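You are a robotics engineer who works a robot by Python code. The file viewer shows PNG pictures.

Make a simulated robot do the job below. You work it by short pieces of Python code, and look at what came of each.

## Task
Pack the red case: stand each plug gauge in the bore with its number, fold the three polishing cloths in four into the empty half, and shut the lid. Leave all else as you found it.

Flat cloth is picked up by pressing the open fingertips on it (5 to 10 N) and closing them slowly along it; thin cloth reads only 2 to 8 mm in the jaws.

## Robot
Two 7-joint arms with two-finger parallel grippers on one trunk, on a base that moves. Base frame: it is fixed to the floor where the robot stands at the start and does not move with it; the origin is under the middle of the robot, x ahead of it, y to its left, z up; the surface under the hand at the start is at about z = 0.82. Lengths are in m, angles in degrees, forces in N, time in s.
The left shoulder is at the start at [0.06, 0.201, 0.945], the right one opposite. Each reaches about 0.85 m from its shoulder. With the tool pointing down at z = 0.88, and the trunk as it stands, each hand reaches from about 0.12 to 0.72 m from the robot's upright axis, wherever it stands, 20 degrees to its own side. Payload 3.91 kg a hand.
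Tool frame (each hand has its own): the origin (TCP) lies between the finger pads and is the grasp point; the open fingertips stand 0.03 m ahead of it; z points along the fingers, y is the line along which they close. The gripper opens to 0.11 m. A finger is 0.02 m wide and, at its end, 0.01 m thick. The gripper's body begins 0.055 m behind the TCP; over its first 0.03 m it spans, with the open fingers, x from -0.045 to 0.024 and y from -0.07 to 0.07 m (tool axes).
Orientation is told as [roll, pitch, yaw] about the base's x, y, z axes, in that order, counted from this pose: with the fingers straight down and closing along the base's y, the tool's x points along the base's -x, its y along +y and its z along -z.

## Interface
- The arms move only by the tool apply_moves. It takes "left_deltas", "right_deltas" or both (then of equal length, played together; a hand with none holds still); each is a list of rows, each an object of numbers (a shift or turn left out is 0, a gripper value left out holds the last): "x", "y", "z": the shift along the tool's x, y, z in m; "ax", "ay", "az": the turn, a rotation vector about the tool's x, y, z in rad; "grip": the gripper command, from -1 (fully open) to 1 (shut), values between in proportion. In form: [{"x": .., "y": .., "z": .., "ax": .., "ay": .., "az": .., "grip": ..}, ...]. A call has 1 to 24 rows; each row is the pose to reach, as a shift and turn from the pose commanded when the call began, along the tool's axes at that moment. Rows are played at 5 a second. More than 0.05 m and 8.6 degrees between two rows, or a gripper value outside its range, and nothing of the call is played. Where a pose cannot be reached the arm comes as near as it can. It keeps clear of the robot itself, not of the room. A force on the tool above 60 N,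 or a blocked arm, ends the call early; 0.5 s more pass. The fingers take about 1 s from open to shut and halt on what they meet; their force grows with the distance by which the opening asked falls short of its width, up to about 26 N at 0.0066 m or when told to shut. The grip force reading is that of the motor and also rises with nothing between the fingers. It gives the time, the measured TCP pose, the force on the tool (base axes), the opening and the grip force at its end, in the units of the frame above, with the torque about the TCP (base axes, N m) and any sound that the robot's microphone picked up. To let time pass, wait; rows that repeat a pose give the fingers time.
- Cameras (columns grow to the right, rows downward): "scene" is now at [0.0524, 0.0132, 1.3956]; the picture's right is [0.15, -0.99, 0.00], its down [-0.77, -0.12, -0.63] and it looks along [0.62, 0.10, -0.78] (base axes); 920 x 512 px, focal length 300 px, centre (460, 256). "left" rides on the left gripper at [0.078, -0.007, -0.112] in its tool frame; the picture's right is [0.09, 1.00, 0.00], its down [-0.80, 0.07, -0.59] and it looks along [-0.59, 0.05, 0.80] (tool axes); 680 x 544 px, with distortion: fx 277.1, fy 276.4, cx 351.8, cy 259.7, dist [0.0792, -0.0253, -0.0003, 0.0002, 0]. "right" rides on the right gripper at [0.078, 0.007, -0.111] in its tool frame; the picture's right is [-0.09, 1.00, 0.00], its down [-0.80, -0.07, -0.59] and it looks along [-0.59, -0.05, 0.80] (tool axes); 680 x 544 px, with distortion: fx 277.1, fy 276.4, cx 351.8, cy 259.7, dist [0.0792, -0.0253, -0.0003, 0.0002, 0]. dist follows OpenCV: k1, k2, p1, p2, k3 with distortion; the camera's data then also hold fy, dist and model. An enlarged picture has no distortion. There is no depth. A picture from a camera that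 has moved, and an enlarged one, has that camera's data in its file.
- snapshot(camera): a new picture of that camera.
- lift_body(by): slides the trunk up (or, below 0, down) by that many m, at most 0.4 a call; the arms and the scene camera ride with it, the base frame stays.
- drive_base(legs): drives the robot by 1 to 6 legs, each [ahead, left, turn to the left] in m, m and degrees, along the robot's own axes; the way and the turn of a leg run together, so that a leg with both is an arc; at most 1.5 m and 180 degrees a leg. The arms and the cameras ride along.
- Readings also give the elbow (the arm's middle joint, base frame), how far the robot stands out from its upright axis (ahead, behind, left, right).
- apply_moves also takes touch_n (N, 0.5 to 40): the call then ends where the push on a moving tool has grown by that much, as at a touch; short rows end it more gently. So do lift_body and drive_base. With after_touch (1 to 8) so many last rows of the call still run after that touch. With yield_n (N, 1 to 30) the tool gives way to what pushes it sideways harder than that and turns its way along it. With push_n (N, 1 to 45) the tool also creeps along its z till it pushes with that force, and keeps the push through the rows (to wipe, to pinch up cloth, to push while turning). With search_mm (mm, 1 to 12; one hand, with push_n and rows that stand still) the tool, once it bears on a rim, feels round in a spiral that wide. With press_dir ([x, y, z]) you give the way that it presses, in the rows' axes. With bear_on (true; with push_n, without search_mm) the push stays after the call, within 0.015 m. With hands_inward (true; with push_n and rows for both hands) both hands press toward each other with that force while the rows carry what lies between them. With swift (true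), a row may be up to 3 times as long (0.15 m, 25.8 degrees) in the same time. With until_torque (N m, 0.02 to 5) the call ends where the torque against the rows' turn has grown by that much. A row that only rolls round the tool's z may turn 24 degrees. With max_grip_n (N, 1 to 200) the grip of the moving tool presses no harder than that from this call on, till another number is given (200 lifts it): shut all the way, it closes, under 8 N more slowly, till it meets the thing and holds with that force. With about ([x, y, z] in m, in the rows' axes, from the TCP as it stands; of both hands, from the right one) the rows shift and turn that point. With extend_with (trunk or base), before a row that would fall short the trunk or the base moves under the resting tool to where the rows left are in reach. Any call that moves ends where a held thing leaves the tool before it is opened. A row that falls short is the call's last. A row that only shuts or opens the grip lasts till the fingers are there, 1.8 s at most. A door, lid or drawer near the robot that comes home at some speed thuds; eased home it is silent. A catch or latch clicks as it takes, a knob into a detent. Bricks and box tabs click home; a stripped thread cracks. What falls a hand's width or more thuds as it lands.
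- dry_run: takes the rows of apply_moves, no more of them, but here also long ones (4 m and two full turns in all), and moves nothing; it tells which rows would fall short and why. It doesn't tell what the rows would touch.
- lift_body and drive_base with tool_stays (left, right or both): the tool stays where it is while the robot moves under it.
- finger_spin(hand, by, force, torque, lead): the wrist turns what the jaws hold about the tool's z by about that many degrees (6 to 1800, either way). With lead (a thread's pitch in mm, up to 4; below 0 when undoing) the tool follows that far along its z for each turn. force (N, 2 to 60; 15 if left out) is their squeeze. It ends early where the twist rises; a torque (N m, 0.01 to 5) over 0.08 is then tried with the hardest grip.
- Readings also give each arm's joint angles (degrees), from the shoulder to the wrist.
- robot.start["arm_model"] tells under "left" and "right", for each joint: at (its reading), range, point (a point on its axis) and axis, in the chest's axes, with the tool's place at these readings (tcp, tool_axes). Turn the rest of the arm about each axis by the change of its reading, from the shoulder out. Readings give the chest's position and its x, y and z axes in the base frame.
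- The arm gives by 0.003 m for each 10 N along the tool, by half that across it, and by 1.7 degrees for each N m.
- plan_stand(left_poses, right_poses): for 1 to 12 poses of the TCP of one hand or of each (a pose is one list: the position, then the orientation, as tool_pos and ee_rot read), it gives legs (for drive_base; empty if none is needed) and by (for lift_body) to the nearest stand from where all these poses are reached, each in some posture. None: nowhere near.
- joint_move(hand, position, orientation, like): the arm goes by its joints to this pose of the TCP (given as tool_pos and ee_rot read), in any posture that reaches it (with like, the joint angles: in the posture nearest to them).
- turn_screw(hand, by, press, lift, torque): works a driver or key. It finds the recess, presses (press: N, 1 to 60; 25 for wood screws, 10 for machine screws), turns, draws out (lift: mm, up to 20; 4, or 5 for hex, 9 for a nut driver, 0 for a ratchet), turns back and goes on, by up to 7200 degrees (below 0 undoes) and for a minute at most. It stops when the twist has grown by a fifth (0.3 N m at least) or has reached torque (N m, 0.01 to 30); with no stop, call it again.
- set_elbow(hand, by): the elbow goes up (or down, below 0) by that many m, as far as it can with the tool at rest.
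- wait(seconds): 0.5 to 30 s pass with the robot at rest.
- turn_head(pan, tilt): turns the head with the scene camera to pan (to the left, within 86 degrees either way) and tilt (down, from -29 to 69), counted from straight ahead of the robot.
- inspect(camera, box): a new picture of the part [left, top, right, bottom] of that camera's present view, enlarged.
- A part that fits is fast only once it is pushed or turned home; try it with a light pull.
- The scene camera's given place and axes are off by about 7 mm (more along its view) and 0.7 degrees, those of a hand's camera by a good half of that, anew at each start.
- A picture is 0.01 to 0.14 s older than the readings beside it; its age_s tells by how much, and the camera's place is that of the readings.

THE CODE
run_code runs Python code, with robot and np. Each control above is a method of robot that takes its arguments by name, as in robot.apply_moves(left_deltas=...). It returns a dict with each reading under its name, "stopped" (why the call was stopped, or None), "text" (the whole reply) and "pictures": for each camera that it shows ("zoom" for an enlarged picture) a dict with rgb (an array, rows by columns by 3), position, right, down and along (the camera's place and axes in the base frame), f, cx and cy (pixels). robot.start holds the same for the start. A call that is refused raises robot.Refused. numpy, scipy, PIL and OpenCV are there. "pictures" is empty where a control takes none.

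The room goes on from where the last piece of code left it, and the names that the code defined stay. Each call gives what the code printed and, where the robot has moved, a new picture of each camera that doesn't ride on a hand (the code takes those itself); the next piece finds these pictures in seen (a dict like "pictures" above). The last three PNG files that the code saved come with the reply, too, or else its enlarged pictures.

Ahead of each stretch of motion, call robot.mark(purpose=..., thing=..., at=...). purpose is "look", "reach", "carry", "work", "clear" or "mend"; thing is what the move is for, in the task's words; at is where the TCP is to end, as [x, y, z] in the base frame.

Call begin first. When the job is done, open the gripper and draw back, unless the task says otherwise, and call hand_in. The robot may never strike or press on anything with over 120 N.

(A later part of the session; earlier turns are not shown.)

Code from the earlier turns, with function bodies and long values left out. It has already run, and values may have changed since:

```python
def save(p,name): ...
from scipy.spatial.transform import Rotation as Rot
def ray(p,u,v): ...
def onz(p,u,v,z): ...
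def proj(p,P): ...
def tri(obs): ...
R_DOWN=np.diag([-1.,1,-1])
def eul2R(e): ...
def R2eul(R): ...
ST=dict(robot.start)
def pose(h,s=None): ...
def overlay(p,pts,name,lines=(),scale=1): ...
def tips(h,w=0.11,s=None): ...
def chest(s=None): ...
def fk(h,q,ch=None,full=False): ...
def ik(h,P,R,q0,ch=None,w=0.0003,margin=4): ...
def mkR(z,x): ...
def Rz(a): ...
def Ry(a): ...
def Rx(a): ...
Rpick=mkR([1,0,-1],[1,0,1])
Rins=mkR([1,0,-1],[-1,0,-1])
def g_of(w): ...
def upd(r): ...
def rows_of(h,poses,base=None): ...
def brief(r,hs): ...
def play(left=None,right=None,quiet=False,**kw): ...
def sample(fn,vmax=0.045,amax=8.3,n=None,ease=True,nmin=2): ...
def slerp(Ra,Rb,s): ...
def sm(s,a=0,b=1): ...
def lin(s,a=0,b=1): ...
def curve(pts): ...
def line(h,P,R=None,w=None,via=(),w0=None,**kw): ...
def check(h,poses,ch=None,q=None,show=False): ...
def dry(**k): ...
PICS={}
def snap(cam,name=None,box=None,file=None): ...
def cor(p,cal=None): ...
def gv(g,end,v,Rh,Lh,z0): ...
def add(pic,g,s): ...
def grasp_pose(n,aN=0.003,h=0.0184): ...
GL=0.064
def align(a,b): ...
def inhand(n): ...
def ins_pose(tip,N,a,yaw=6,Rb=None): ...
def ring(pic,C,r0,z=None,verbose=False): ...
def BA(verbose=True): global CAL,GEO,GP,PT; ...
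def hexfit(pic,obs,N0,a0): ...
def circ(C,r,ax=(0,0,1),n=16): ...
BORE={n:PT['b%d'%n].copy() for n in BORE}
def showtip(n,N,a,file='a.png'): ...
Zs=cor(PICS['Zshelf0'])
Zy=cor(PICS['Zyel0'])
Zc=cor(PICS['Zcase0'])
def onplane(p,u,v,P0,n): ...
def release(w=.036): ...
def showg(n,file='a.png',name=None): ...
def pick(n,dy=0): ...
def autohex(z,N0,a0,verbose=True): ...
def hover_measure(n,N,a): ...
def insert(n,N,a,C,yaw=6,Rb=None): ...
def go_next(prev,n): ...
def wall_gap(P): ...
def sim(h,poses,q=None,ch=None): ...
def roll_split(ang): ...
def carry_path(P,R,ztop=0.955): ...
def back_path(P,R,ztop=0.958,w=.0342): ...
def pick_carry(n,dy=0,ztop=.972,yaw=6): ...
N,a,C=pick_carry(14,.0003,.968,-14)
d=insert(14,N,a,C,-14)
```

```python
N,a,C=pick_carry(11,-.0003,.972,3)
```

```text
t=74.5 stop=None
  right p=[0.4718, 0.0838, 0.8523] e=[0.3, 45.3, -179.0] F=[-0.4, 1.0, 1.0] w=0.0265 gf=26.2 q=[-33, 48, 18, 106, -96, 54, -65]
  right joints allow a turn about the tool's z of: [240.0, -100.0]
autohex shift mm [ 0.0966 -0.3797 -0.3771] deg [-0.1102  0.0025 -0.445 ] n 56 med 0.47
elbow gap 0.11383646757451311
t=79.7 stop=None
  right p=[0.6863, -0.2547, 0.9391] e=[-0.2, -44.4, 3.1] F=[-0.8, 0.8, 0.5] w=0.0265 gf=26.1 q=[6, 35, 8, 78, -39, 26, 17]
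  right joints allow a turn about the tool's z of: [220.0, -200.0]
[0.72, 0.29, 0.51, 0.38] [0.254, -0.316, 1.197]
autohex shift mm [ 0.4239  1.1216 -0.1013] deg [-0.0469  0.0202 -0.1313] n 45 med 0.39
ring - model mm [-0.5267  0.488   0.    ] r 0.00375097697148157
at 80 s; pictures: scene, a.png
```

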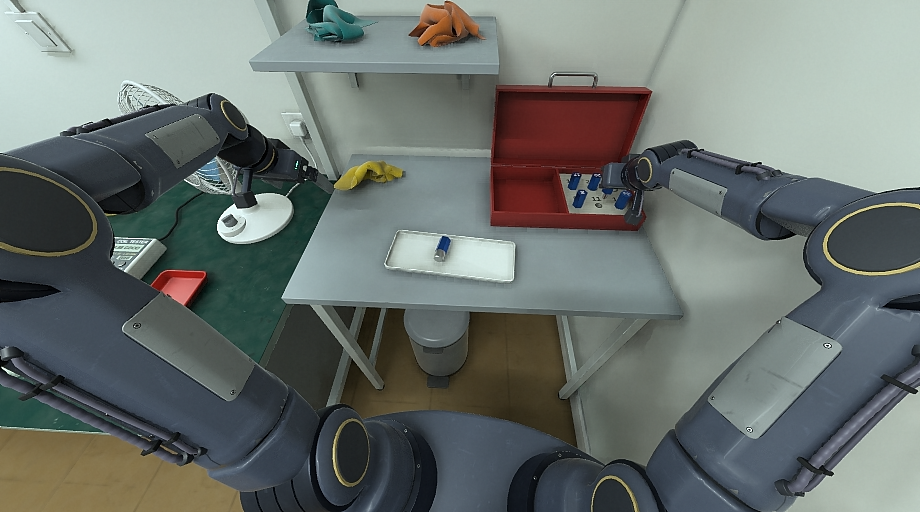

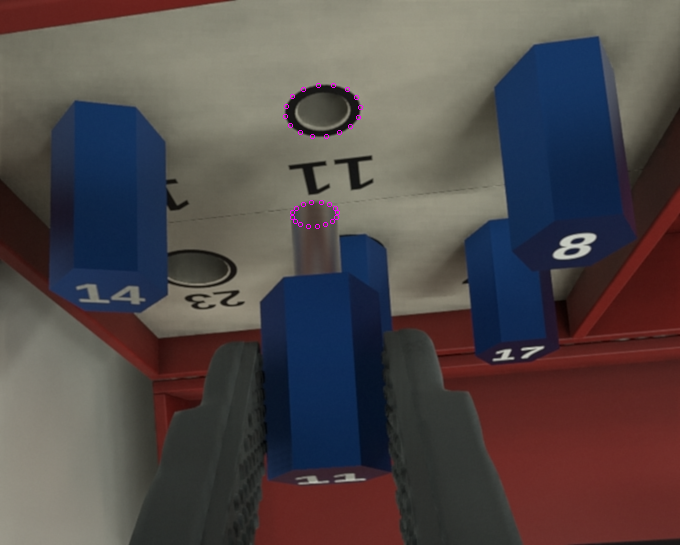

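```python
d=insert(11,N,a,C,3)
def ch_at(dx,dy,dz,yaw=0): return np.array([dx,dy,0.9447+dz]),Rz(yaw)
x,y,yaw=GP[23]
for th in(45,40):
  Rp=Rz(np.degrees(yaw))@mkR([np.sin(np.radians(th)),0,-np.cos(np.radians(th))],[1,0,1])
  Pp=np.array([x-.003,y,.853])
  for dx,dy,dz,yw in[(.08,.04,0,0),(.10,.05,0,6),(.10,.05,.1,6),(.12,.08,.05,6),(.12,.08,.1,6),(.10,.1,.1,6),(.10,.1,.05,6),(.14,.12,.1,6)]:
    ch=ch_at(dx,dy,dz,yw); q,e,an=ik('right',Pp,Rp,ST['right_joint angles'],ch,w=.001)
    q2,e2,an2=ik('right',BORE[23]+[-.018,.006,.04],Rz(-20)@Rins,q,ch,w=.001)
    print(th,(dx,dy,dz,yw),np.round(q),round(e,4),round(an,1),'|',np.round(q2),round(e2,4),round(an2,1),round(wall_gap(fk('right',q2,ch,True)[2][3]),3))
Rp=Rz(np.degrees(yaw))@Rpick
print(robot.plan_stand(right_poses=[list(Pp)+list(R2eul(Rp)),list(BORE[23]+[-.018,.006,.04])+list(R2eul(Rz(-20)@Rins))])['text'])
```

```text
t=82.2 stop=None
  right p=[0.6868, -0.2508, 0.8896] e=[-0.1, -45.3, 3.1] F=[2.0, 0.5, 5.7] w=0.0265 gf=25.4 q=[4, 39, 3, 82, -44, 17, 23]
  right joints allow a turn about the tool's z of: [230.0, -210.0]
tip-bore mm [  1.2237   0.6949 -22.8366]
45 (0.08, 0.04, 0, 0) [-21.  77.  21.  39.  -7. 111.  47.] 0.0007 0.2 | [ -5.  41. -16.  77. -48.  21.  48.] 0.0004 0.2 0.19
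45 (0.1, 0.05, 0, 6) [-13.  66.  19.  58.  -5. 101.  48.] 0.0003 0.1 | [ -4.  34. -26.  87. -43.  14.  44.] 0.0004 0.2 0.213
45 (0.1, 0.05, 0.1, 6) [-10.  75.  18.  58.  -9.  93.  44.] 0.0003 0.1 | [  32.   45.   22.   89. -108.   30.   89.] 0.0006 0.4 0.094
45 (0.12, 0.08, 0.05, 6) [-9. 65. 17. 69. -6. 92. 44.] 0.0002 0.1 | [ -4.  38. -34.  92. -26.   2.  29.] 0.0003 0.2 0.244
45 (0.12, 0.08, 0.1, 6) [-8. 70. 17. 68. -8. 88. 43.] 0.0002 0.1 | [  40.   43.   27.   92. -112.   29.   88.] 0.0006 0.4 0.1
45 (0.1, 0.1, 0.1, 6) [-6. 70. 16. 65. -9. 91. 40.] 0.0002 0.1 | [  4.  46. -30.  86. -22.  -1.  25.] 0.0003 0.2 0.247
45 (0.1, 0.1, 0.05, 6) [-7. 65. 16. 66. -7. 95. 42.] 0.0002 0.1 | [  4.  39. -26.  86. -30.   6.  30.] 0.0003 0.2 0.241
45 (0.14, 0.12, 0.1, 6) [-5. 64. 15. 79. -9. 83. 40.] 0.0002 0.1 | [  7.  41. -29.  94. -21.  -6.  20.] 0.0002 0.2 0.247
40 (0.08, 0.04, 0, 0) [-21.  74.  20.  44.  -9. 106.  47.] 0.0005 0.2 | [ -5.  41. -16.  77. -47.  21.  48.] 0.0004 0.2 0.19
40 (0.1, 0.05, 0, 6) [-14.  63.  18.  61.  -7.  97.  48.] 0.0003 0.1 | [ -4.  34. -26.  87. -43.  14.  45.] 0.0003 0.2 0.212
40 (0.1, 0.05, 0.1, 6) [-11.  72.  17.  62. -10.  87.  45.] 0.0003 0.1 | [  30.   44.   19.   89. -108.   29.   90.] 0.0006 0.4 0.101
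40 (0.12, 0.08, 0.05, 6) [-10.  62.  17.  72.  -8.  87.  45.] 0.0002 0.1 | [ -4.  38. -34.  92. -27.   2.  31.] 0.0003 0.2 0.244
40 (0.12, 0.08, 0.1, 6) [ -9.  67.  16.  72. -10.  83.  43.] 0.0002 0.1 | [  38.   42.   24.   92. -111.   28.   89.] 0.0006 0.4 0.105
40 (0.1, 0.1, 0.1, 6) [ -7.  68.  15.  69. -11.  86.  41.] 0.0002 0.1 | [  4.  46. -30.  86. -23.  -1.  26.] 0.0003 0.2 0.248
40 (0.1, 0.1, 0.05, 6) [-9. 62. 16. 69. -9. 90. 42.] 0.0002 0.1 | [  4.  39. -26.  86. -31.   6.  30.] 0.0003 0.2 0.24
40 (0.14, 0.12, 0.1, 6) [ -6.  62.  14.  82. -10.  79.  41.] 0.0001 0.1 | [  7.  41. -29.  94. -22.  -6.  21.] 0.0002 0.2 0.247
legs: [[0.075, 0.15, 0.0], [0.0, 0.0, 15.0]]
by: 0.0
at 82 s; pictures: scene, a.png
```

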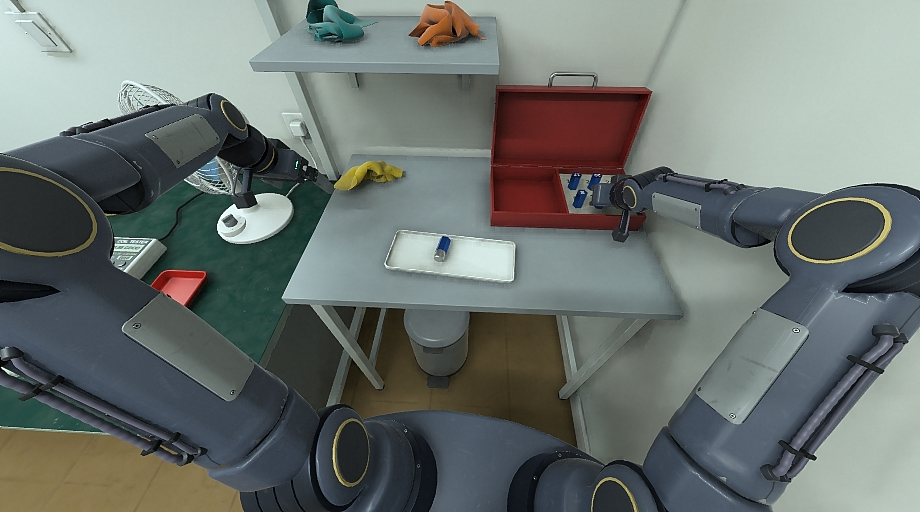

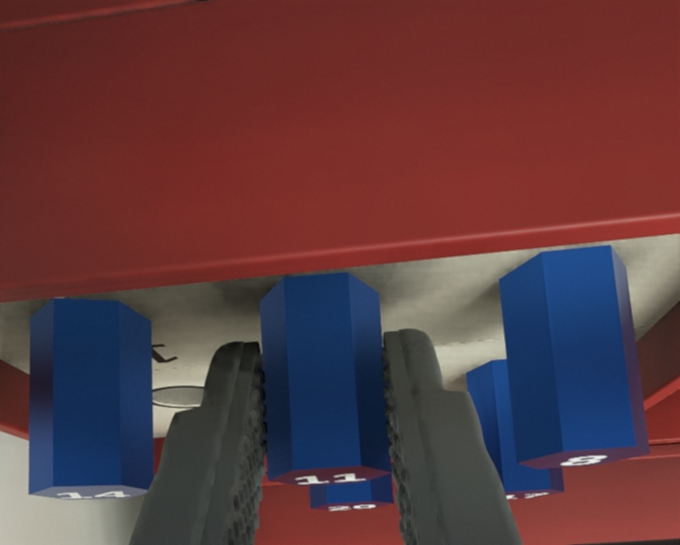

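```python
S5=cor(snap('scene','S6')); L5=cor(PICS['L5']); L0c=cor(PICS['L0'])
z=snap('scene','Zleft',[200,270,480,430],file='a.png'); z2=snap('scene','Zfan',[90,60,350,260],file='b.png')
print('floor',[onz(S5,u,v,0) for u,v in[(381,388),(438,387),(563,398),(328,405),(350,340)]])
print('green corner',tri([(L5,398,213),(S5,335,175)]))
for zz in (.76,.8,.82): print(zz,[onz(S5,u,v,zz) for u,v in[(255,372),(285,307),(0,427),(108,433),(220,235),(292,210)]],onz(L5,398,213,zz),onz(L5,440,10,zz),onz(L5,503,150,zz),onz(L0c,560,2,zz))
```

```text
floor [array([0.3658, 0.4217, 0.    ]), array([0.4089, 0.1752, 0.    ]), array([ 0.4487, -0.3642,  0.    ]), array([0.2647, 0.6228, 0.    ]), array([0.5545, 0.6412, 0.    ])]
green corner (array([0.7645, 0.5234, 0.8129]), [array([0.5, 3.6]), array([0.5, 1.8])])
0.76 [array([0.1865, 0.4647, 0.76  ]), array([0.3364, 0.4816, 0.76  ]), array([0.0205, 0.8764, 0.76  ]), array([0.0437, 0.6685, 0.76  ]), array([0.5237, 0.7864, 0.76  ]), array([0.6524, 0.6345, 0.76  ])] [0.8344 0.5399 0.76  ] [0.5343 0.5049 0.76  ] [0.6721 0.6406 0.76  ] [0.2843 0.4755 0.76  ]
0.8 [array([0.1783, 0.436 , 0.8   ]), array([0.3187, 0.4518, 0.8   ]), array([0.0229, 0.8214, 0.8   ]), array([0.0446, 0.6268, 0.8   ]), array([0.494 , 0.7372, 0.8   ]), array([0.6146, 0.595 , 0.8   ])] [0.7742 0.5251 0.8   ] [0.5157 0.495  0.8   ] [0.6344 0.6119 0.8   ] [0.2894 0.4543 0.8   ]
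0.82 [array([0.1742, 0.4216, 0.82  ]), array([0.3098, 0.4369, 0.82  ]), array([0.0241, 0.794 , 0.82  ]), array([0.045, 0.606, 0.82 ]), array([0.4792, 0.7126, 0.82  ]), array([0.5956, 0.5752, 0.82  ])] [0.744  0.5177 0.82  ] [0.5064 0.49   0.82  ] [0.6156 0.5975 0.82  ] [0.292  0.4438 0.82  ]
at 82 s; pictures: a.png, b.png
```

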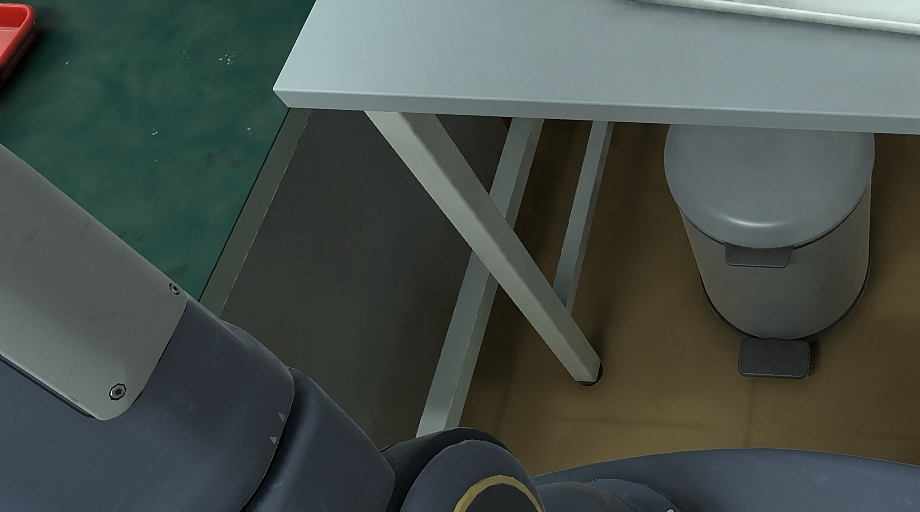

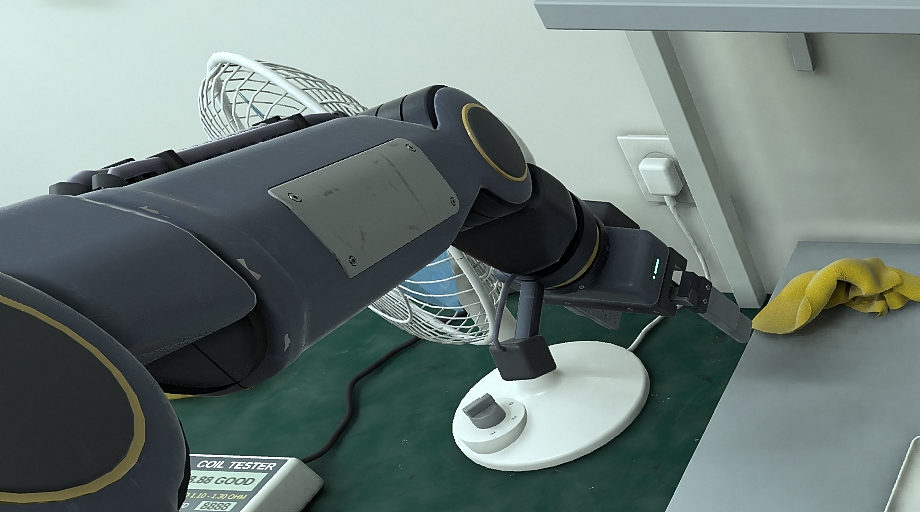

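```python
R0c=cor(PICS['R0'])
for p in (L0c,R0c): print([onz(p,u,1,.2)[:2] for u in(150,250,350,420)])
B=(0.08,0.11,12.); ch=ch_at(B[0],B[1],0,B[2])
Pp,Rp=grasp_pose(23,h=.0182)
q,e,an=ik('right',Pp,Rp,[-8,65,17,65,-7,92,44],ch,w=.001); print(np.round(q),e,an,fk('right',q,ch,True)[2][[3,5]])
P2,R2=ins_pose(BORE[23],N,a,-20)
c_=curve([Pp,Pp+[0,0,.05],[.64,-.10,.985],P2+[0,0,.06],P2+[0,0,.028]])
pp=sample(lambda s:(c_(s),slerp(Rp,R2,lin(s,.05,.85))))
for x in sim('right',pp+[(P2-[0,0,.023],R2)],q,ch): print(np.round(x[0]),round(x[1],4),x[3][3],x[3][5])
# left hand staying where it is
ql,e,an=ik('left',*pose('left'),ST['left_joint angles'],ch,w=.001); print('left',np.round(ql),fk('left',ql,ch,True)[2][3])
```

```text
[array([ 0.2908, -0.1753]), array([0.2678, 0.0536]), array([0.2464, 0.2851]), array([0.2335, 0.4477])]
[array([ 0.2529, -0.4905]), array([ 0.2678, -0.2672]), array([ 0.2844, -0.0423]), array([0.2981, 0.115 ])]
[ -2.  57.  16.  67.  -6. 100.  42.] 2.0779080969370662e-05 0.0031318684155131845 [[ 0.4673 -0.0702  1.1215]
 [ 0.6824  0.1185  0.9971]]
[ -3.  55.  17.  66.  -5. 103.  43.] 0.0 [ 0.4603 -0.072   1.1324] [0.6823 0.1185 1.0239]
[ -5.  49.  17.  68.  -7. 101.  45.] 0.0 [ 0.4388 -0.0774  1.1612] [0.6642 0.1189 1.0718]
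[ -6.  43.  16.  71. -10.  98.  46.] 0.0 [ 0.4161 -0.0903  1.1855] [0.6476 0.1042 1.1087]
[ -5.  37.  15.  74. -15.  95.  45.] 0.0 [ 0.3922 -0.1089  1.2051] [0.6356 0.0749 1.1394]
[ -3.  32.  13.  76. -19.  92.  42.] 0.0 [ 0.3705 -0.1272  1.2187] [0.6275 0.0401 1.1613]
[ -1.  27.  12.  78. -23.  88.  39.] 0.0 [ 0.3515 -0.1427  1.2277] [0.6215 0.0047 1.1759]
[  2.  24.  10.  79. -27.  83.  36.] 0.0 [ 0.3345 -0.1558  1.2341] [ 0.616  -0.0305  1.1848]
[  5.  21.   9.  81. -30.  77.  34.] 0.0 [ 0.3192 -0.1666  1.2386] [ 0.6096 -0.0647  1.1876]
[  8.  18.   7.  83. -33.  68.  33.] 0.0 [ 0.3069 -0.1749  1.2415] [ 0.603  -0.0958  1.1827]
[ 11.  18.   5.  83. -36.  60.  31.] 0.0 [ 0.3036 -0.181   1.2408] [ 0.6037 -0.1276  1.1743]
[ 15.  18.   3.  83. -37.  51.  29.] 0.0 [ 0.3064 -0.1865  1.2376] [ 0.6081 -0.159   1.1634]
[ 18.  20.   2.  81. -39.  42.  29.] 0.0 [ 0.3132 -0.1923  1.2323] [ 0.6138 -0.1897  1.149 ]
[ 21.  21.  -0.  80. -41.  32.  30.] 0.0 [ 0.3222 -0.1974  1.2257] [ 0.618  -0.2177  1.1285]
[ 24.  25.   0.  77. -40.  28.  28.] 0.0 [ 0.3402 -0.2055  1.212 ] [ 0.6316 -0.2403  1.1062]
[ 24.  26.  -2.  79. -42.  25.  30.] 0.0 [ 0.3468 -0.2049  1.2082] [ 0.6317 -0.2404  1.0861]
[ 22.  31.  -8.  82. -45.  17.  36.] 0.0001 [ 0.3679 -0.1991  1.1965] [ 0.6317 -0.2405  1.0352]
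left [ -2.   8.   3. 102. -21.  43.  -0.] [0.1176 0.4389 1.2602]
at 82 s; pictures: none, as the robot has not moved
```

```python
robot.mark(purpose='clear',thing='plug gauge 11',at=(pose('right')[0]+[0,0,.045]).tolist())
release()
t,Ra=pose('right')
Ph=Rz(-B[2])@(Pp+[0,0,.05]-[B[0],B[1],0]); Rh_=Rz(-B[2])@Rp
c_=curve([t+[0,0,.045],t+[-.04,.02,.07],[.53,-.13,.95],Ph])
pr=[(t+[0,0,.015],Ra,.036),(t+[0,0,.045],Ra,.036)]+sample(lambda s:(c_(s),slerp(Ra,Rh_,s),.042))
o=sim('right',pr); print(min(wall_gap(x[3][3]) for x in o),max(x[1] for x in o),[np.round(x[3][5],2) for x in o[::3]]); dry(right=pr)
robot.mark(purpose='reach',thing='plug gauge 23',at=Pp.tolist())
r=play(right=pr)
leg=Rz(-B[2]/2)@[B[0],B[1],0]
r=upd(robot.drive_base(legs=[[float(leg[0]),float(leg[1]),B[2]]],tool_stays='left')); brief(r,['left','right']); print(r['robot x, y, heading'],r['chest position'],r['stands out'])
showg(23,name='zr7'); snap('right','R7',file='b.png')
```

```text
0.1202566389761077 3.071476430644808e-05 [array([ 0.54, -0.26,  1.05]), array([ 0.54, -0.24,  1.13]), array([ 0.56, -0.2 ,  1.16]), array([ 0.58, -0.15,  1.15]), array([ 0.59, -0.13,  1.09])]
dry: every row is in reach
t=86.8 stop=None
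  right p=[0.4516, -0.0745, 0.9] e=[-0.7, 45.0, -17.1] F=[-0.5, 0.0, -1.8] w=0.0424 gf=0.1 q=[-5, 52, 14, 66, -2, 105, 43]
  right joints allow a turn about the tool's z of: [160.0, -240.0]
t=90.2 stop=None
  left p=[0.5201, 0.4368, 0.9911] e=[0.0, -29.9, 0.0] F=[0.6, -0.2, 0.1] w=0.1100 gf=0.0 q=[-4, 7, 2, 102, -21, 43, 0]
  right p=[0.5382, 0.1289, 0.9002] e=[-0.6, 44.9, -5.1] F=[-0.4, -0.3, -1.5] w=0.0424 gf=0.1 q=[-5, 52, 14, 66, -2, 105, 43]
[0.084, 0.1091, 12.0] [0.0825, 0.1097, 0.9435] [0.65, 0.29, 0.38, 0.33]
at 90 s; pictures: scene, a.png, b.png
```

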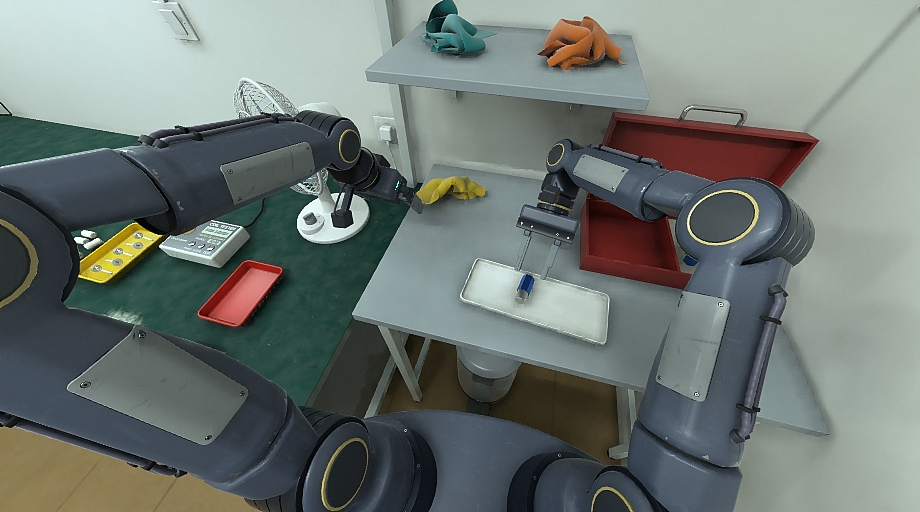

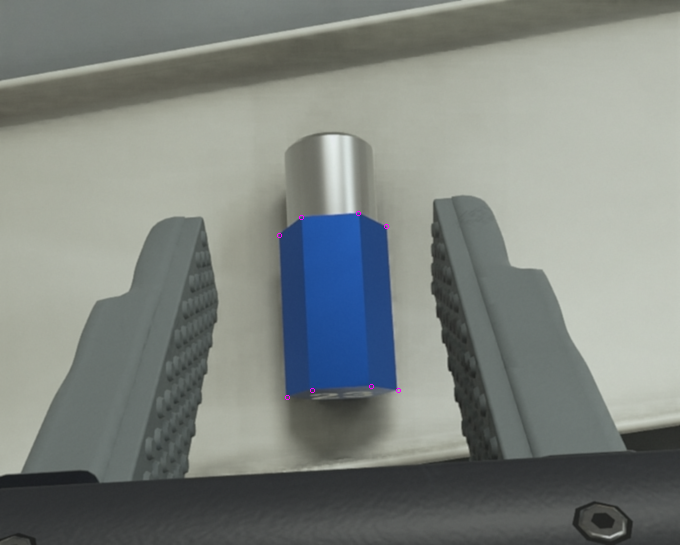

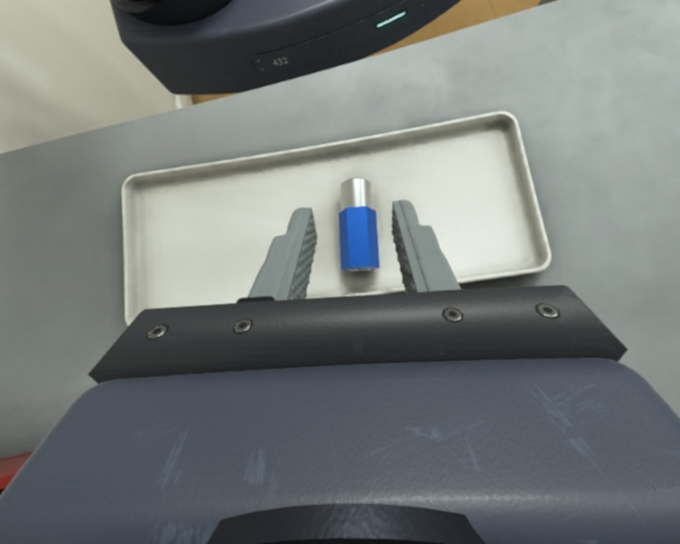

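```python
r=pick(23); assert .024<r['right_width']<.029
z=snap('right',None,[240,130,480,322],file='b.png')
N,a=inhand(23); N=np.array([N[0],-.0001,N[2]+.0005]); a=np.array([.705,-.003,.709]); a/=np.linalg.norm(a)
N,a=autohex(z,N,a)
P2,R2=ins_pose(BORE[23]+[0,0,.028],N,a,-14); t,Ra=pose('right')
c_=curve([t,t+[0,-.006,.04],[.56,-.02,.925],[.65,-.17,.975],P2+[-.008,.008,.032],P2])
path=sample(lambda s:(c_(s),slerp(Ra,R2,sm(s,.18,.82))))
o=sim('right',path)
for p_,x in zip(path,o): print(np.round(p_[0],3),'wrist',np.round(x[3][5],3),'tip',np.round(p_[0]+p_[1]@(N+a*GL),3),round(x[1],4))
dry(right=path)
```

```text
t=92.2 stop=None
  right p=[0.5376, 0.13, 0.8517] e=[0.0, 45.0, -4.7] F=[-0.3, -0.5, -1.9] w=0.0267 gf=25.9 q=[-4, 56, 13, 68, -4, 99, 40]
  right joints allow a turn about the tool's z of: [170.0, -240.0]
autohex shift mm [ 0.6208  0.2738 -0.3422] deg [ 0.557   0.0059 -0.4388] n 56 med 0.33
[0.538 0.128 0.878] wrist [0.682 0.116 1.023] tip [0.476 0.133 0.859] 0.0
[0.54  0.099 0.905] wrist [0.684 0.087 1.05 ] tip [0.478 0.104 0.886] 0.0
[0.546 0.057 0.913] wrist [0.688 0.045 1.059] tip [0.484 0.062 0.893] 0.0
[0.553 0.015 0.918] wrist [0.682 0.004 1.077] tip [0.493 0.02  0.894] 0.0
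[ 0.56  -0.02   0.925] wrist [ 0.667 -0.028  1.1  ] tip [ 0.505 -0.015  0.892] 0.0
[ 0.568 -0.043  0.933] wrist [ 0.65  -0.048  1.121] tip [ 0.517 -0.039  0.893] 0.0
[ 0.577 -0.064  0.941] wrist [ 0.632 -0.065  1.138] tip [ 0.533 -0.059  0.894] 0.0
[ 0.587 -0.082  0.949] wrist [ 0.615 -0.079  1.152] tip [ 0.55  -0.078  0.896] 0.0
[ 0.598 -0.1    0.956] wrist [ 0.598 -0.092  1.161] tip [ 0.568 -0.097  0.899] 0.0
[ 0.611 -0.117  0.964] wrist [ 0.582 -0.105  1.166] tip [ 0.589 -0.116  0.903] 0.0
[ 0.624 -0.135  0.969] wrist [ 0.568 -0.118  1.166] tip [ 0.61  -0.135  0.906] 0.0
[ 0.638 -0.154  0.974] wrist [ 0.556 -0.131  1.16 ] tip [ 0.633 -0.155  0.909] 0.0
[ 0.654 -0.175  0.975] wrist [ 0.548 -0.147  1.148] tip [ 0.658 -0.177  0.911] 0.0
[ 0.678 -0.204  0.975] wrist [ 0.55  -0.171  1.132] tip [ 0.691 -0.207  0.912] 0.0
[ 0.708 -0.235  0.975] wrist [ 0.569 -0.2    1.121] tip [ 0.726 -0.24   0.913] 0.0
[ 0.739 -0.266  0.974] wrist [ 0.599 -0.23   1.119] tip [ 0.757 -0.27   0.912] 0.0001
[ 0.764 -0.29   0.959] wrist [ 0.624 -0.255  1.105] tip [ 0.782 -0.295  0.898] 0.0
[ 0.767 -0.293  0.94 ] wrist [ 0.627 -0.258  1.086] tip [ 0.785 -0.298  0.879] 0.0
dry: every row is in reach
at 92 s; pictures: scene, b.png
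```

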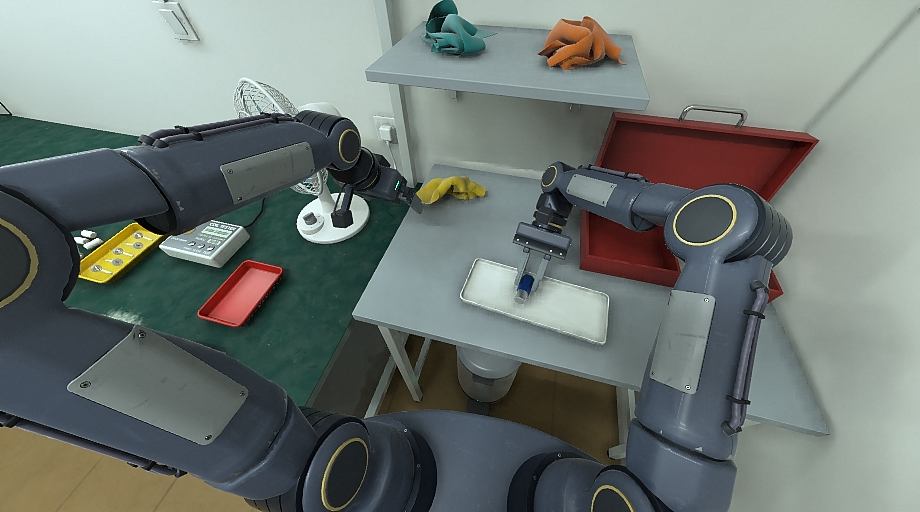

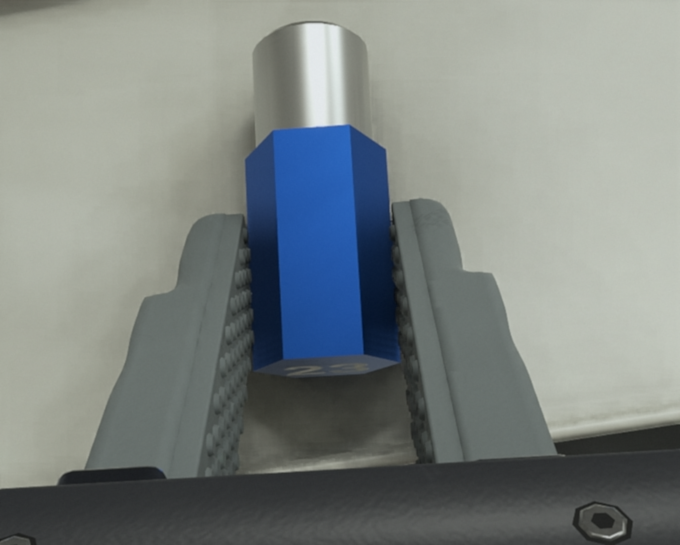

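```python
snap('scene','S8'); snap('scene','Zshelf8',[350,0,670,130],file='b.png')
S8=cor(PICS['S8'])
for nm,o in dict(FR=[(Zs,851,211),(S8,649,99)],FL=[(Zs,31,202),(S8,365,70)],BR=[(Zs,839,56),(S8,633,36)],lidL=[(Zc,245,65),(S8,614,112)],lidR=[(Zc,644,82),(S8,819,141)]).items(): print(nm,tri(o))
robot.mark(purpose='carry',thing='plug gauge 23',at=(P2-[0,0,.05]).tolist())
r=play(right=path)
N,a,C=hover_measure(23,N,a)
```

```text
FR (array([0.6506, 0.0401, 1.1886]), [array([ 0.3, -0.9]), array([-0.2,  0.3])])
FL (array([0.6073, 0.4911, 1.1859]), [array([ 0.3, -0.9]), array([-0.2,  0.2])])
BR (array([0.9192, 0.0697, 1.1936]), [array([ 0.3, -1.1]), array([-0.2,  0.3])])
lidL (array([0.887 , 0.0535, 1.0603]), [array([ 0.3, -0.8]), array([-0.2,  0.3])])
lidR (array([ 0.8913, -0.3265,  1.0652]), [array([ 0.4, -0.8]), array([-0.3,  0.3])])
t=96.9 stop=None
  right p=[0.7694, -0.2926, 0.9411] e=[-0.3, -44.6, -13.5] F=[-0.1, 0.3, 0.8] w=0.0267 gf=25.7 q=[30, 26, 5, 79, -33, 24, 15]
  right joints allow a turn about the tool's z of: [220.0, -210.0]
autohex shift mm [1.2083 0.1596 0.0294] deg [ 0.5878 -0.0364  0.0273] n 56 med 0.32
ring - model mm [-0.2427  0.1319  0.    ] r 0.0037719807472894884
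at 97 s; pictures: scene, b.png, a.png
```

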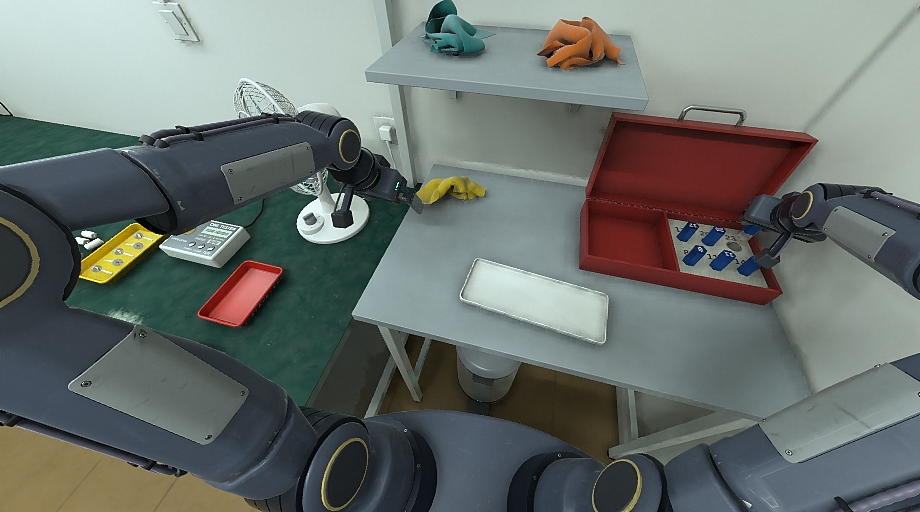

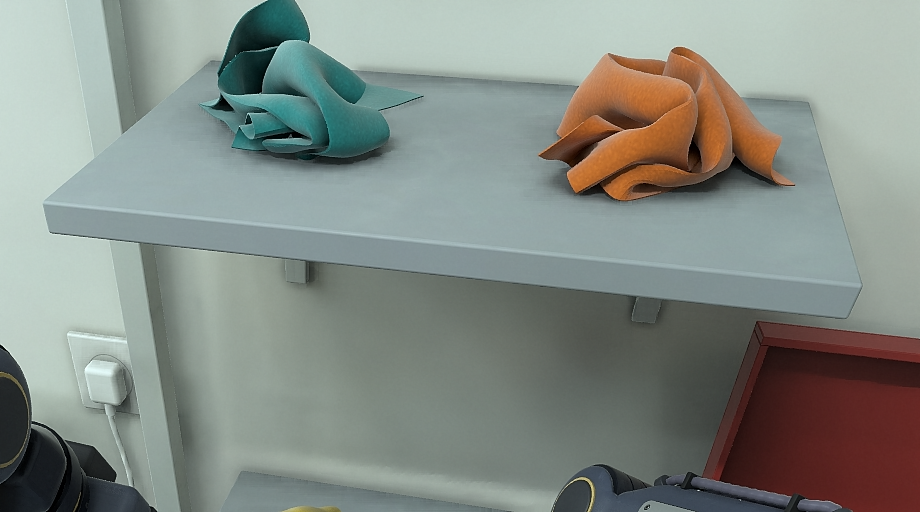

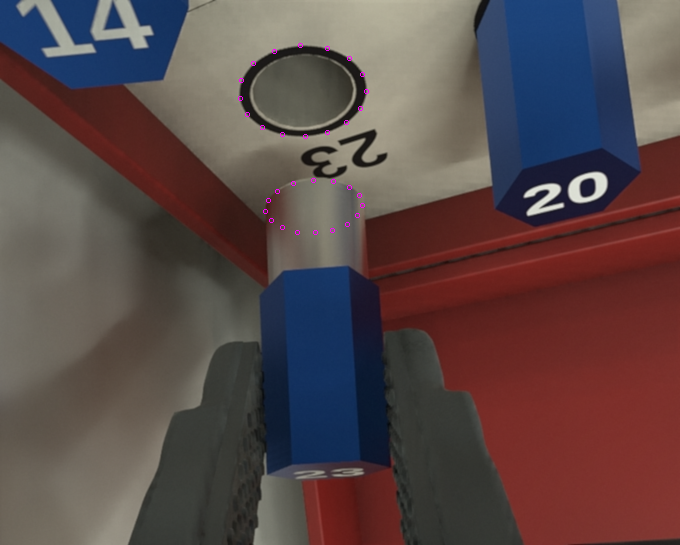

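```python
d=insert(23,N,a,C,-14)
snap('scene','Zyel9',[400,160,510,222],file='b.png'); snap('left','zl9',[245,150,415,286],file='c.png')
```

```text
t=99.3 stop=None
  right p=[0.7673, -0.2926, 0.8905] e=[-0.4, -45.7, -13.9] F=[2.5, 0.0, 4.7] w=0.0267 gf=26.1 q=[28, 29, -2, 83, -37, 14, 20]
  right joints allow a turn about the tool's z of: [230.0, -210.0]
tip-bore mm [  1.3492   0.0053 -22.7956]
at 99 s; pictures: scene, a.png, b.png, c.png
```

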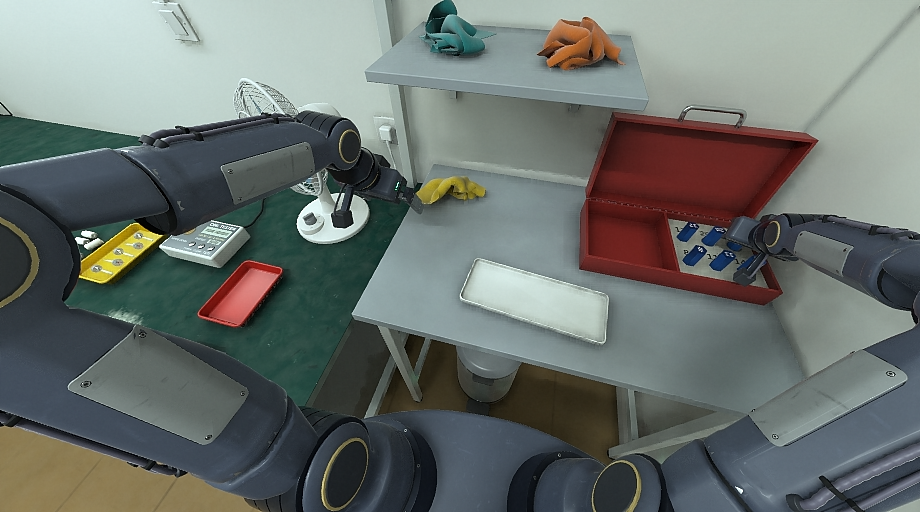

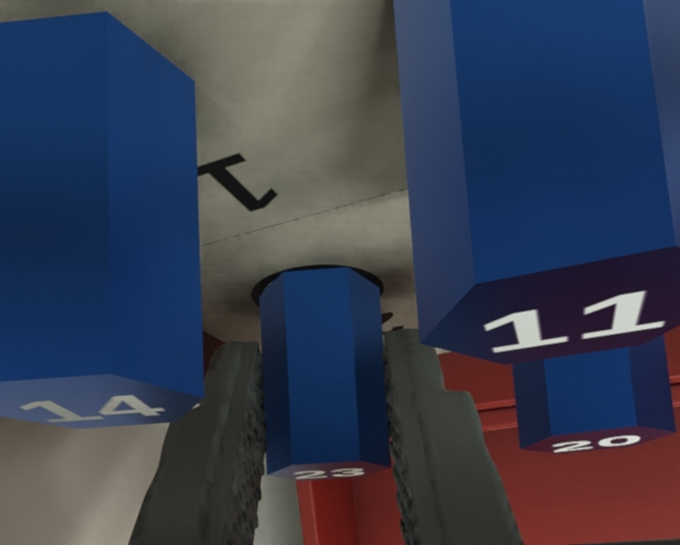

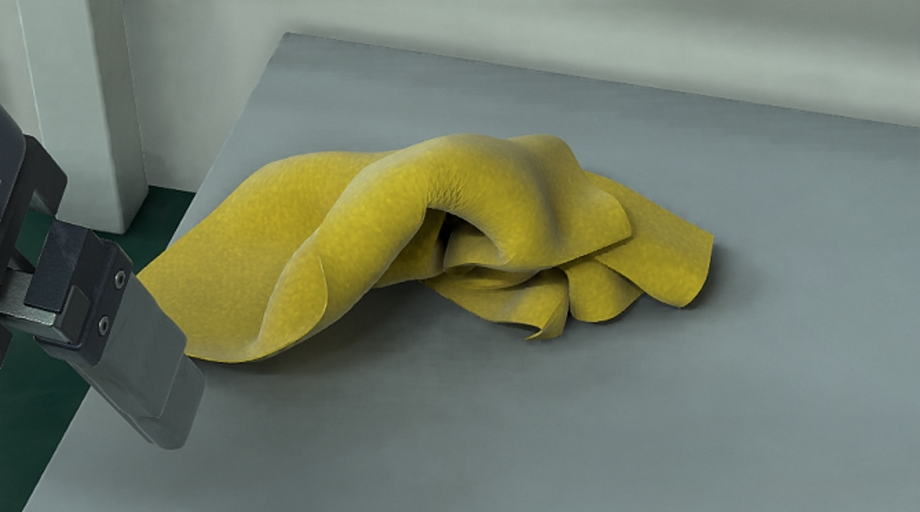

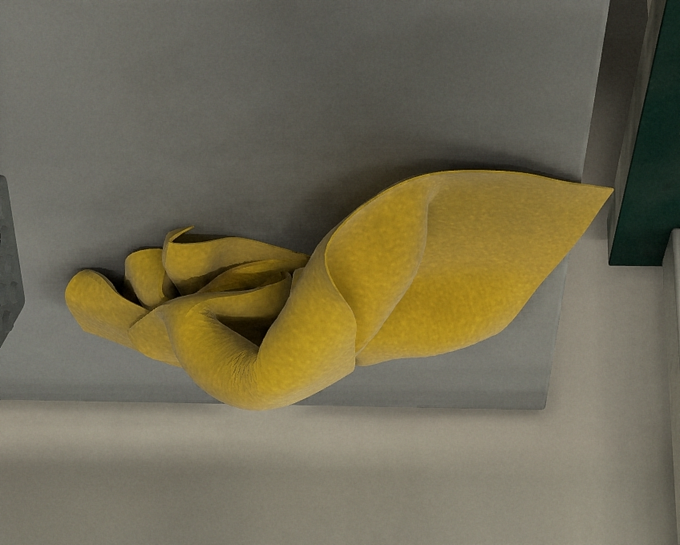

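```python
zl9=cor(PICS['zl9']); Zy9=cor(PICS['Zyel9']); Zf=cor(PICS['Zfan'])
print('corner A',tri([(zl9,613,188),(Zf,753,325)]))
print('curl corner',tri([(zl9,193,227),(Zy9,526,339),(Zy,362,304)]))
print('kink',tri([(zl9,327,249),(Zy9,321,256),(Zy,204,259)]))
print('front low',tri([(zl9,440,170),(Zy9,250,361)]))
print('table edge',onz(zl9,584,182,.82),onz(zl9,546,408,.82),onz(Zy9,286,33,.82))
z=snap('scene','Ztray9',[450,245,630,355],file='a.png'); Zt=cor(z); R7=cor(PICS['R7']); R1c=cor(PICS['R1'])
print('tray corners',tri([(R7,126,177),(R1c,462,315)]) ,tri([(R7,515,114),(R1c,78,326)]),tri([(R7,549,270),(R1c,86,185)]))
for zz in(.83,.834): print([onz(R7,u,v,zz) for u,v in[(123,250),(535,190),(330,143),(450,281)]],[onz(R1c,u,v,zz) for u,v in[(460,220),(79,255),(270,166)]])
```

```text
corner A (array([0.7244, 0.5117, 0.8065]), [array([ 0., -0.]), array([-0. , -0.1])])
curl corner (array([0.7473, 0.3628, 0.8201]), [array([-0.4, -1.5]), array([-0.5, -1.1]), array([ 0.2, -0.6])])
kink (array([0.7026, 0.4172, 0.8677]), [array([ 7. , 36.1]), array([-1. , 16.1]), array([ 4.7, 12.2])])
front low (array([0.7066, 0.4488, 0.8174]), [array([-0.4, -1.5]), array([-0.3, -1.7])])
table edge [0.7044 0.4969 0.82  ] [0.8799 0.515  0.82  ] [0.8817 0.5132 0.82  ]
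tray corners (array([ 0.436 , -0.0428,  0.824 ]), [array([ 4. , -3.4]), array([ 3.5, -3.8])]) (array([0.4417, 0.2588, 0.8268]), [array([-0.8,  0.9]), array([-1.2,  0.5])]) (array([0.5582, 0.2571, 0.8292]), [array([ 2.1, -1.8]), array([ 2.4, -0.9])])
[array([ 0.4998, -0.0448,  0.83  ]), array([0.5023, 0.2589, 0.83  ]), array([0.4392, 0.1199, 0.83  ]), array([0.5576, 0.1902, 0.83  ])] [array([ 0.5059, -0.0447,  0.83  ]), array([0.498 , 0.2591, 0.83  ]), array([0.5636, 0.1047, 0.83  ])]
[array([ 0.5011, -0.0412,  0.834 ]), array([0.5035, 0.2564, 0.834 ]), array([0.4417, 0.1202, 0.834 ]), array([0.5578, 0.189 , 0.834 ])] [array([ 0.5048, -0.0433,  0.834 ]), array([0.4971, 0.2549, 0.834 ]), array([0.5614, 0.1033, 0.834 ])]
at 99 s; pictures: a.png
```

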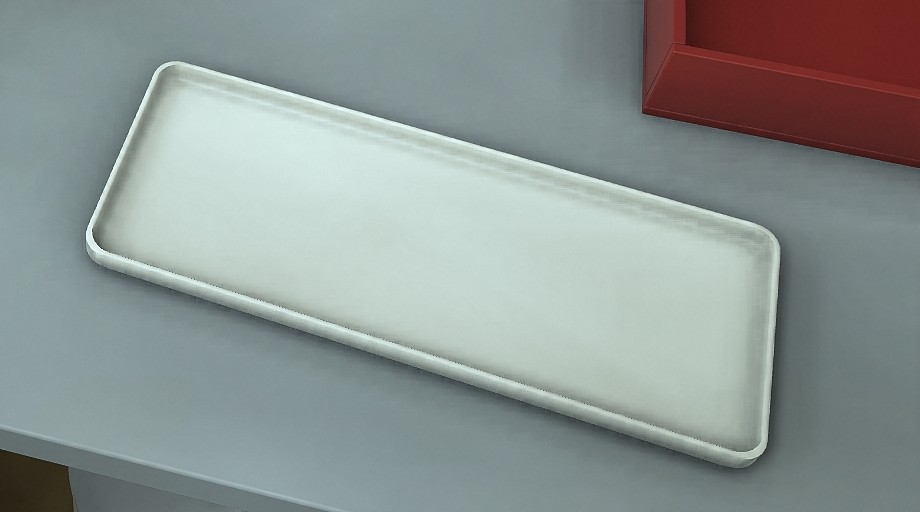

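```python
TRAY0=dict(center=(0.501,0.107),left=0.259,right=-0.045,yaw=0.5)
robot.mark(purpose='clear',thing='plug gauge 23',at=(pose('right')[0]+[0,0,.05]).tolist())
release()
t,Ra=pose('right'); P=np.array([0.502,-0.043,0.854])
c_=curve([t+[0,0,.045],t+[-.04,.03,.07],[.58,-.11,.94],P+[.003,-.003,.03],P+[0,0,.008]])
pr=[(t+[0,0,.015],Ra,.036),(t+[0,0,.045],Ra,.036)]+sample(lambda s:(c_(s),slerp(Ra,R_DOWN,lin(s,.05,.85)),.036+(.022-.036)*lin(s,.3,.6)))
check('right',pr)
robot.mark(purpose='reach',thing='gauge tray',at=P.tolist())
r=play(right=pr)
snap('right',None,[240,130,480,322],file='a.png'); snap('scene','Zg',[660,200,790,290],file='b.png')
```

```text
check right n 13 err 0.0000 0.0 maxstep 8 [  9.  14.  13. 116. -29.  55.  33.]
t=104.4 stop=None
  right p=[0.5013, -0.0437, 0.8626] e=[0.2, 0.4, 0.1] F=[-0.1, -0.3, 0.2] w=0.0237 gf=0.0 q=[8, 14, 11, 116, -28, 55, 32]
  right joints allow a turn about the tool's z of: [150.0, -240.0]
at 104 s; pictures: scene, a.png, b.png
```

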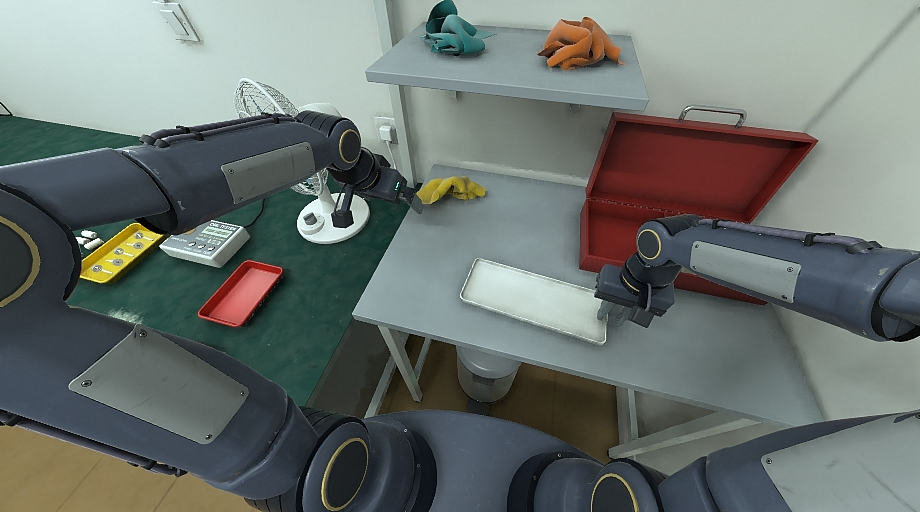

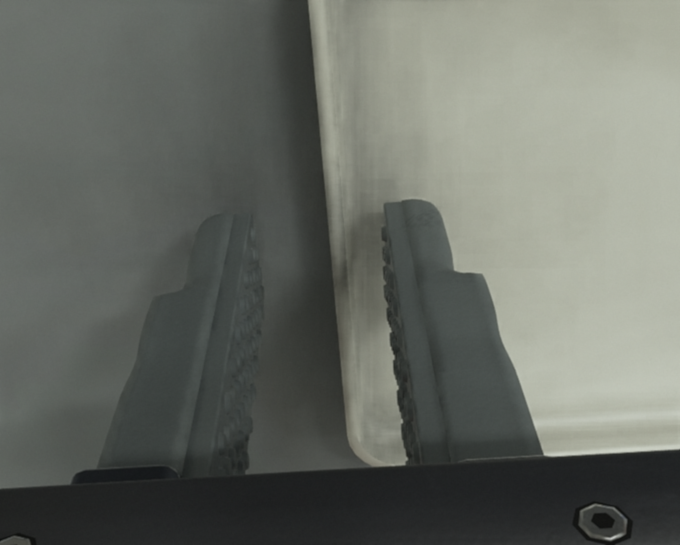

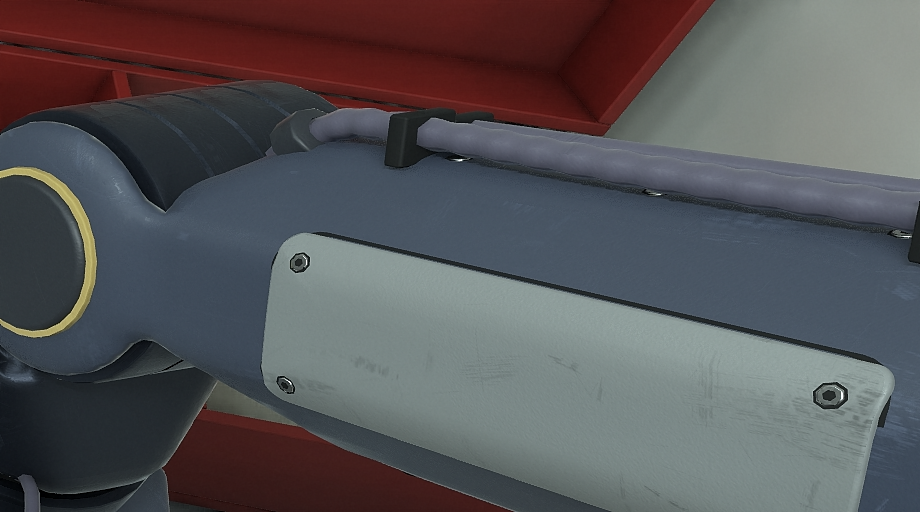

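```python
robot.mark(purpose='work',thing='gauge tray',at=[0.513,-0.308,0.854])
r=play(right=[(P+[0,0,.003],R_DOWN),(P,R_DOWN),(P+[0,-.012,0],R_DOWN),(P+[.001,-.024,0],R_DOWN)],touch_n=7)
if r['stopped'] is None and abs(r['right_ft_force'][1])<5:
    pr=line('right',np.array([0.513,-0.308,0.854]),R_DOWN,vmax=.025); o=sim('right',pr); print(min(wall_gap(x[3][3]) for x in o))
    r=play(right=pr)
```

```text
t=106.3 stop=None
  right p=[0.5037, -0.0675, 0.854] e=[-0.2, 0.3, 0.0] F=[-0.1, -0.3, 0.2] w=0.0237 gf=0.0 q=[11, 14, 9, 117, -28, 53, 28]
  right joints allow a turn about the tool's z of: [150.0, -210.0]
0.21257611263832085
t=109.5 stop=None
  right p=[0.5122, -0.3083, 0.8537] e=[-0.1, -0.2, 0.0] F=[-0.2, -0.3, 0.3] w=0.0209 gf=0.1 q=[41, 13, 0, 100, -18, 55, -20]
  right joints allow a turn about the tool's z of: [200.0, -160.0]
at 109 s; pictures: scene
```

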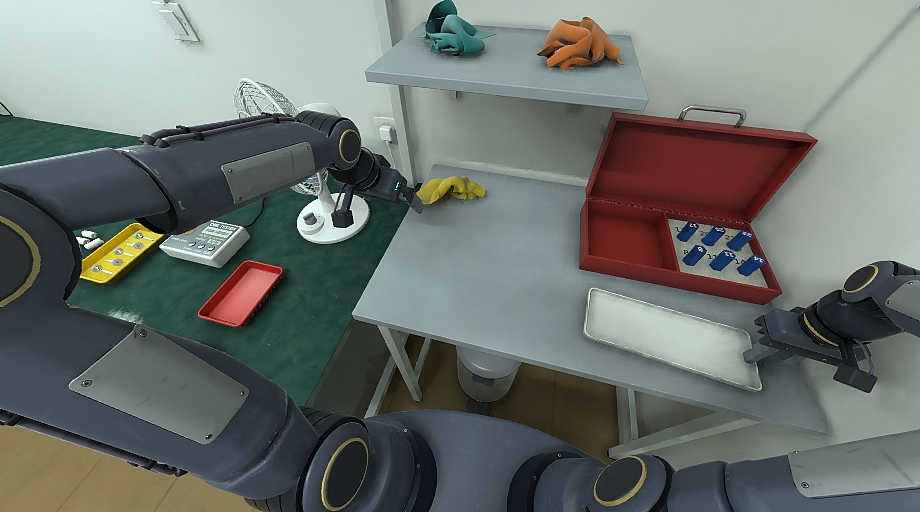

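```python
RL=Rz(6)@Ry(-30)@R_DOWN
PA=np.array([0.705,0.484,0.895])
pl=line('left',PA,RL,w=.05,via=[[.61,.455,.95]],n=16)
Rst=mkR([0.25,0.97,-0.0],[0,0,1]); Pst=np.array([0.44,0.06,1.0])
t,Ra=pose('right'); c_=curve([t,t+[0,0,.03],[.49,-.17,.95],Pst])
pr=sample(lambda s:(c_(s),slerp(Ra,Rst,lin(s,.08,1)),.022+(.05-.022)*lin(s,.3,.8)))
for h,p_ in(('left',pl),('right',pr)):
    o=sim(h,p_); print(h,len(p_),max(x[1] for x in o),np.round(o[-1][0]),o[-1][3][[3,5]],min(wall_gap(x[3][3]) for x in o),min(wall_gap(x[3][5]) for x in o))
n=max(len(pl),len(pr)); dry(left=pl+[pl[-1]]*(n-len(pl)),right=pr+[pr[-1]]*(n-len(pr)))
```

```text
left 16 1.4473178926270061e-05 [ -0.  44.  -0.  66. -22.  41.   1.] [[0.3091 0.4472 1.174 ]
 [0.603  0.4732 1.0725]] 0.8706848754640472 0.8476577883155862
right 18 3.708621162666306e-05 [ 31.   3.   9. 140.  83.  72.  30.] [[ 0.2222 -0.1958  1.2575]
 [ 0.3888 -0.1385  1.    ]] 0.2146659611907257 0.0845762617790196
dry: every row is in reach
at 109 s; pictures: scene
```

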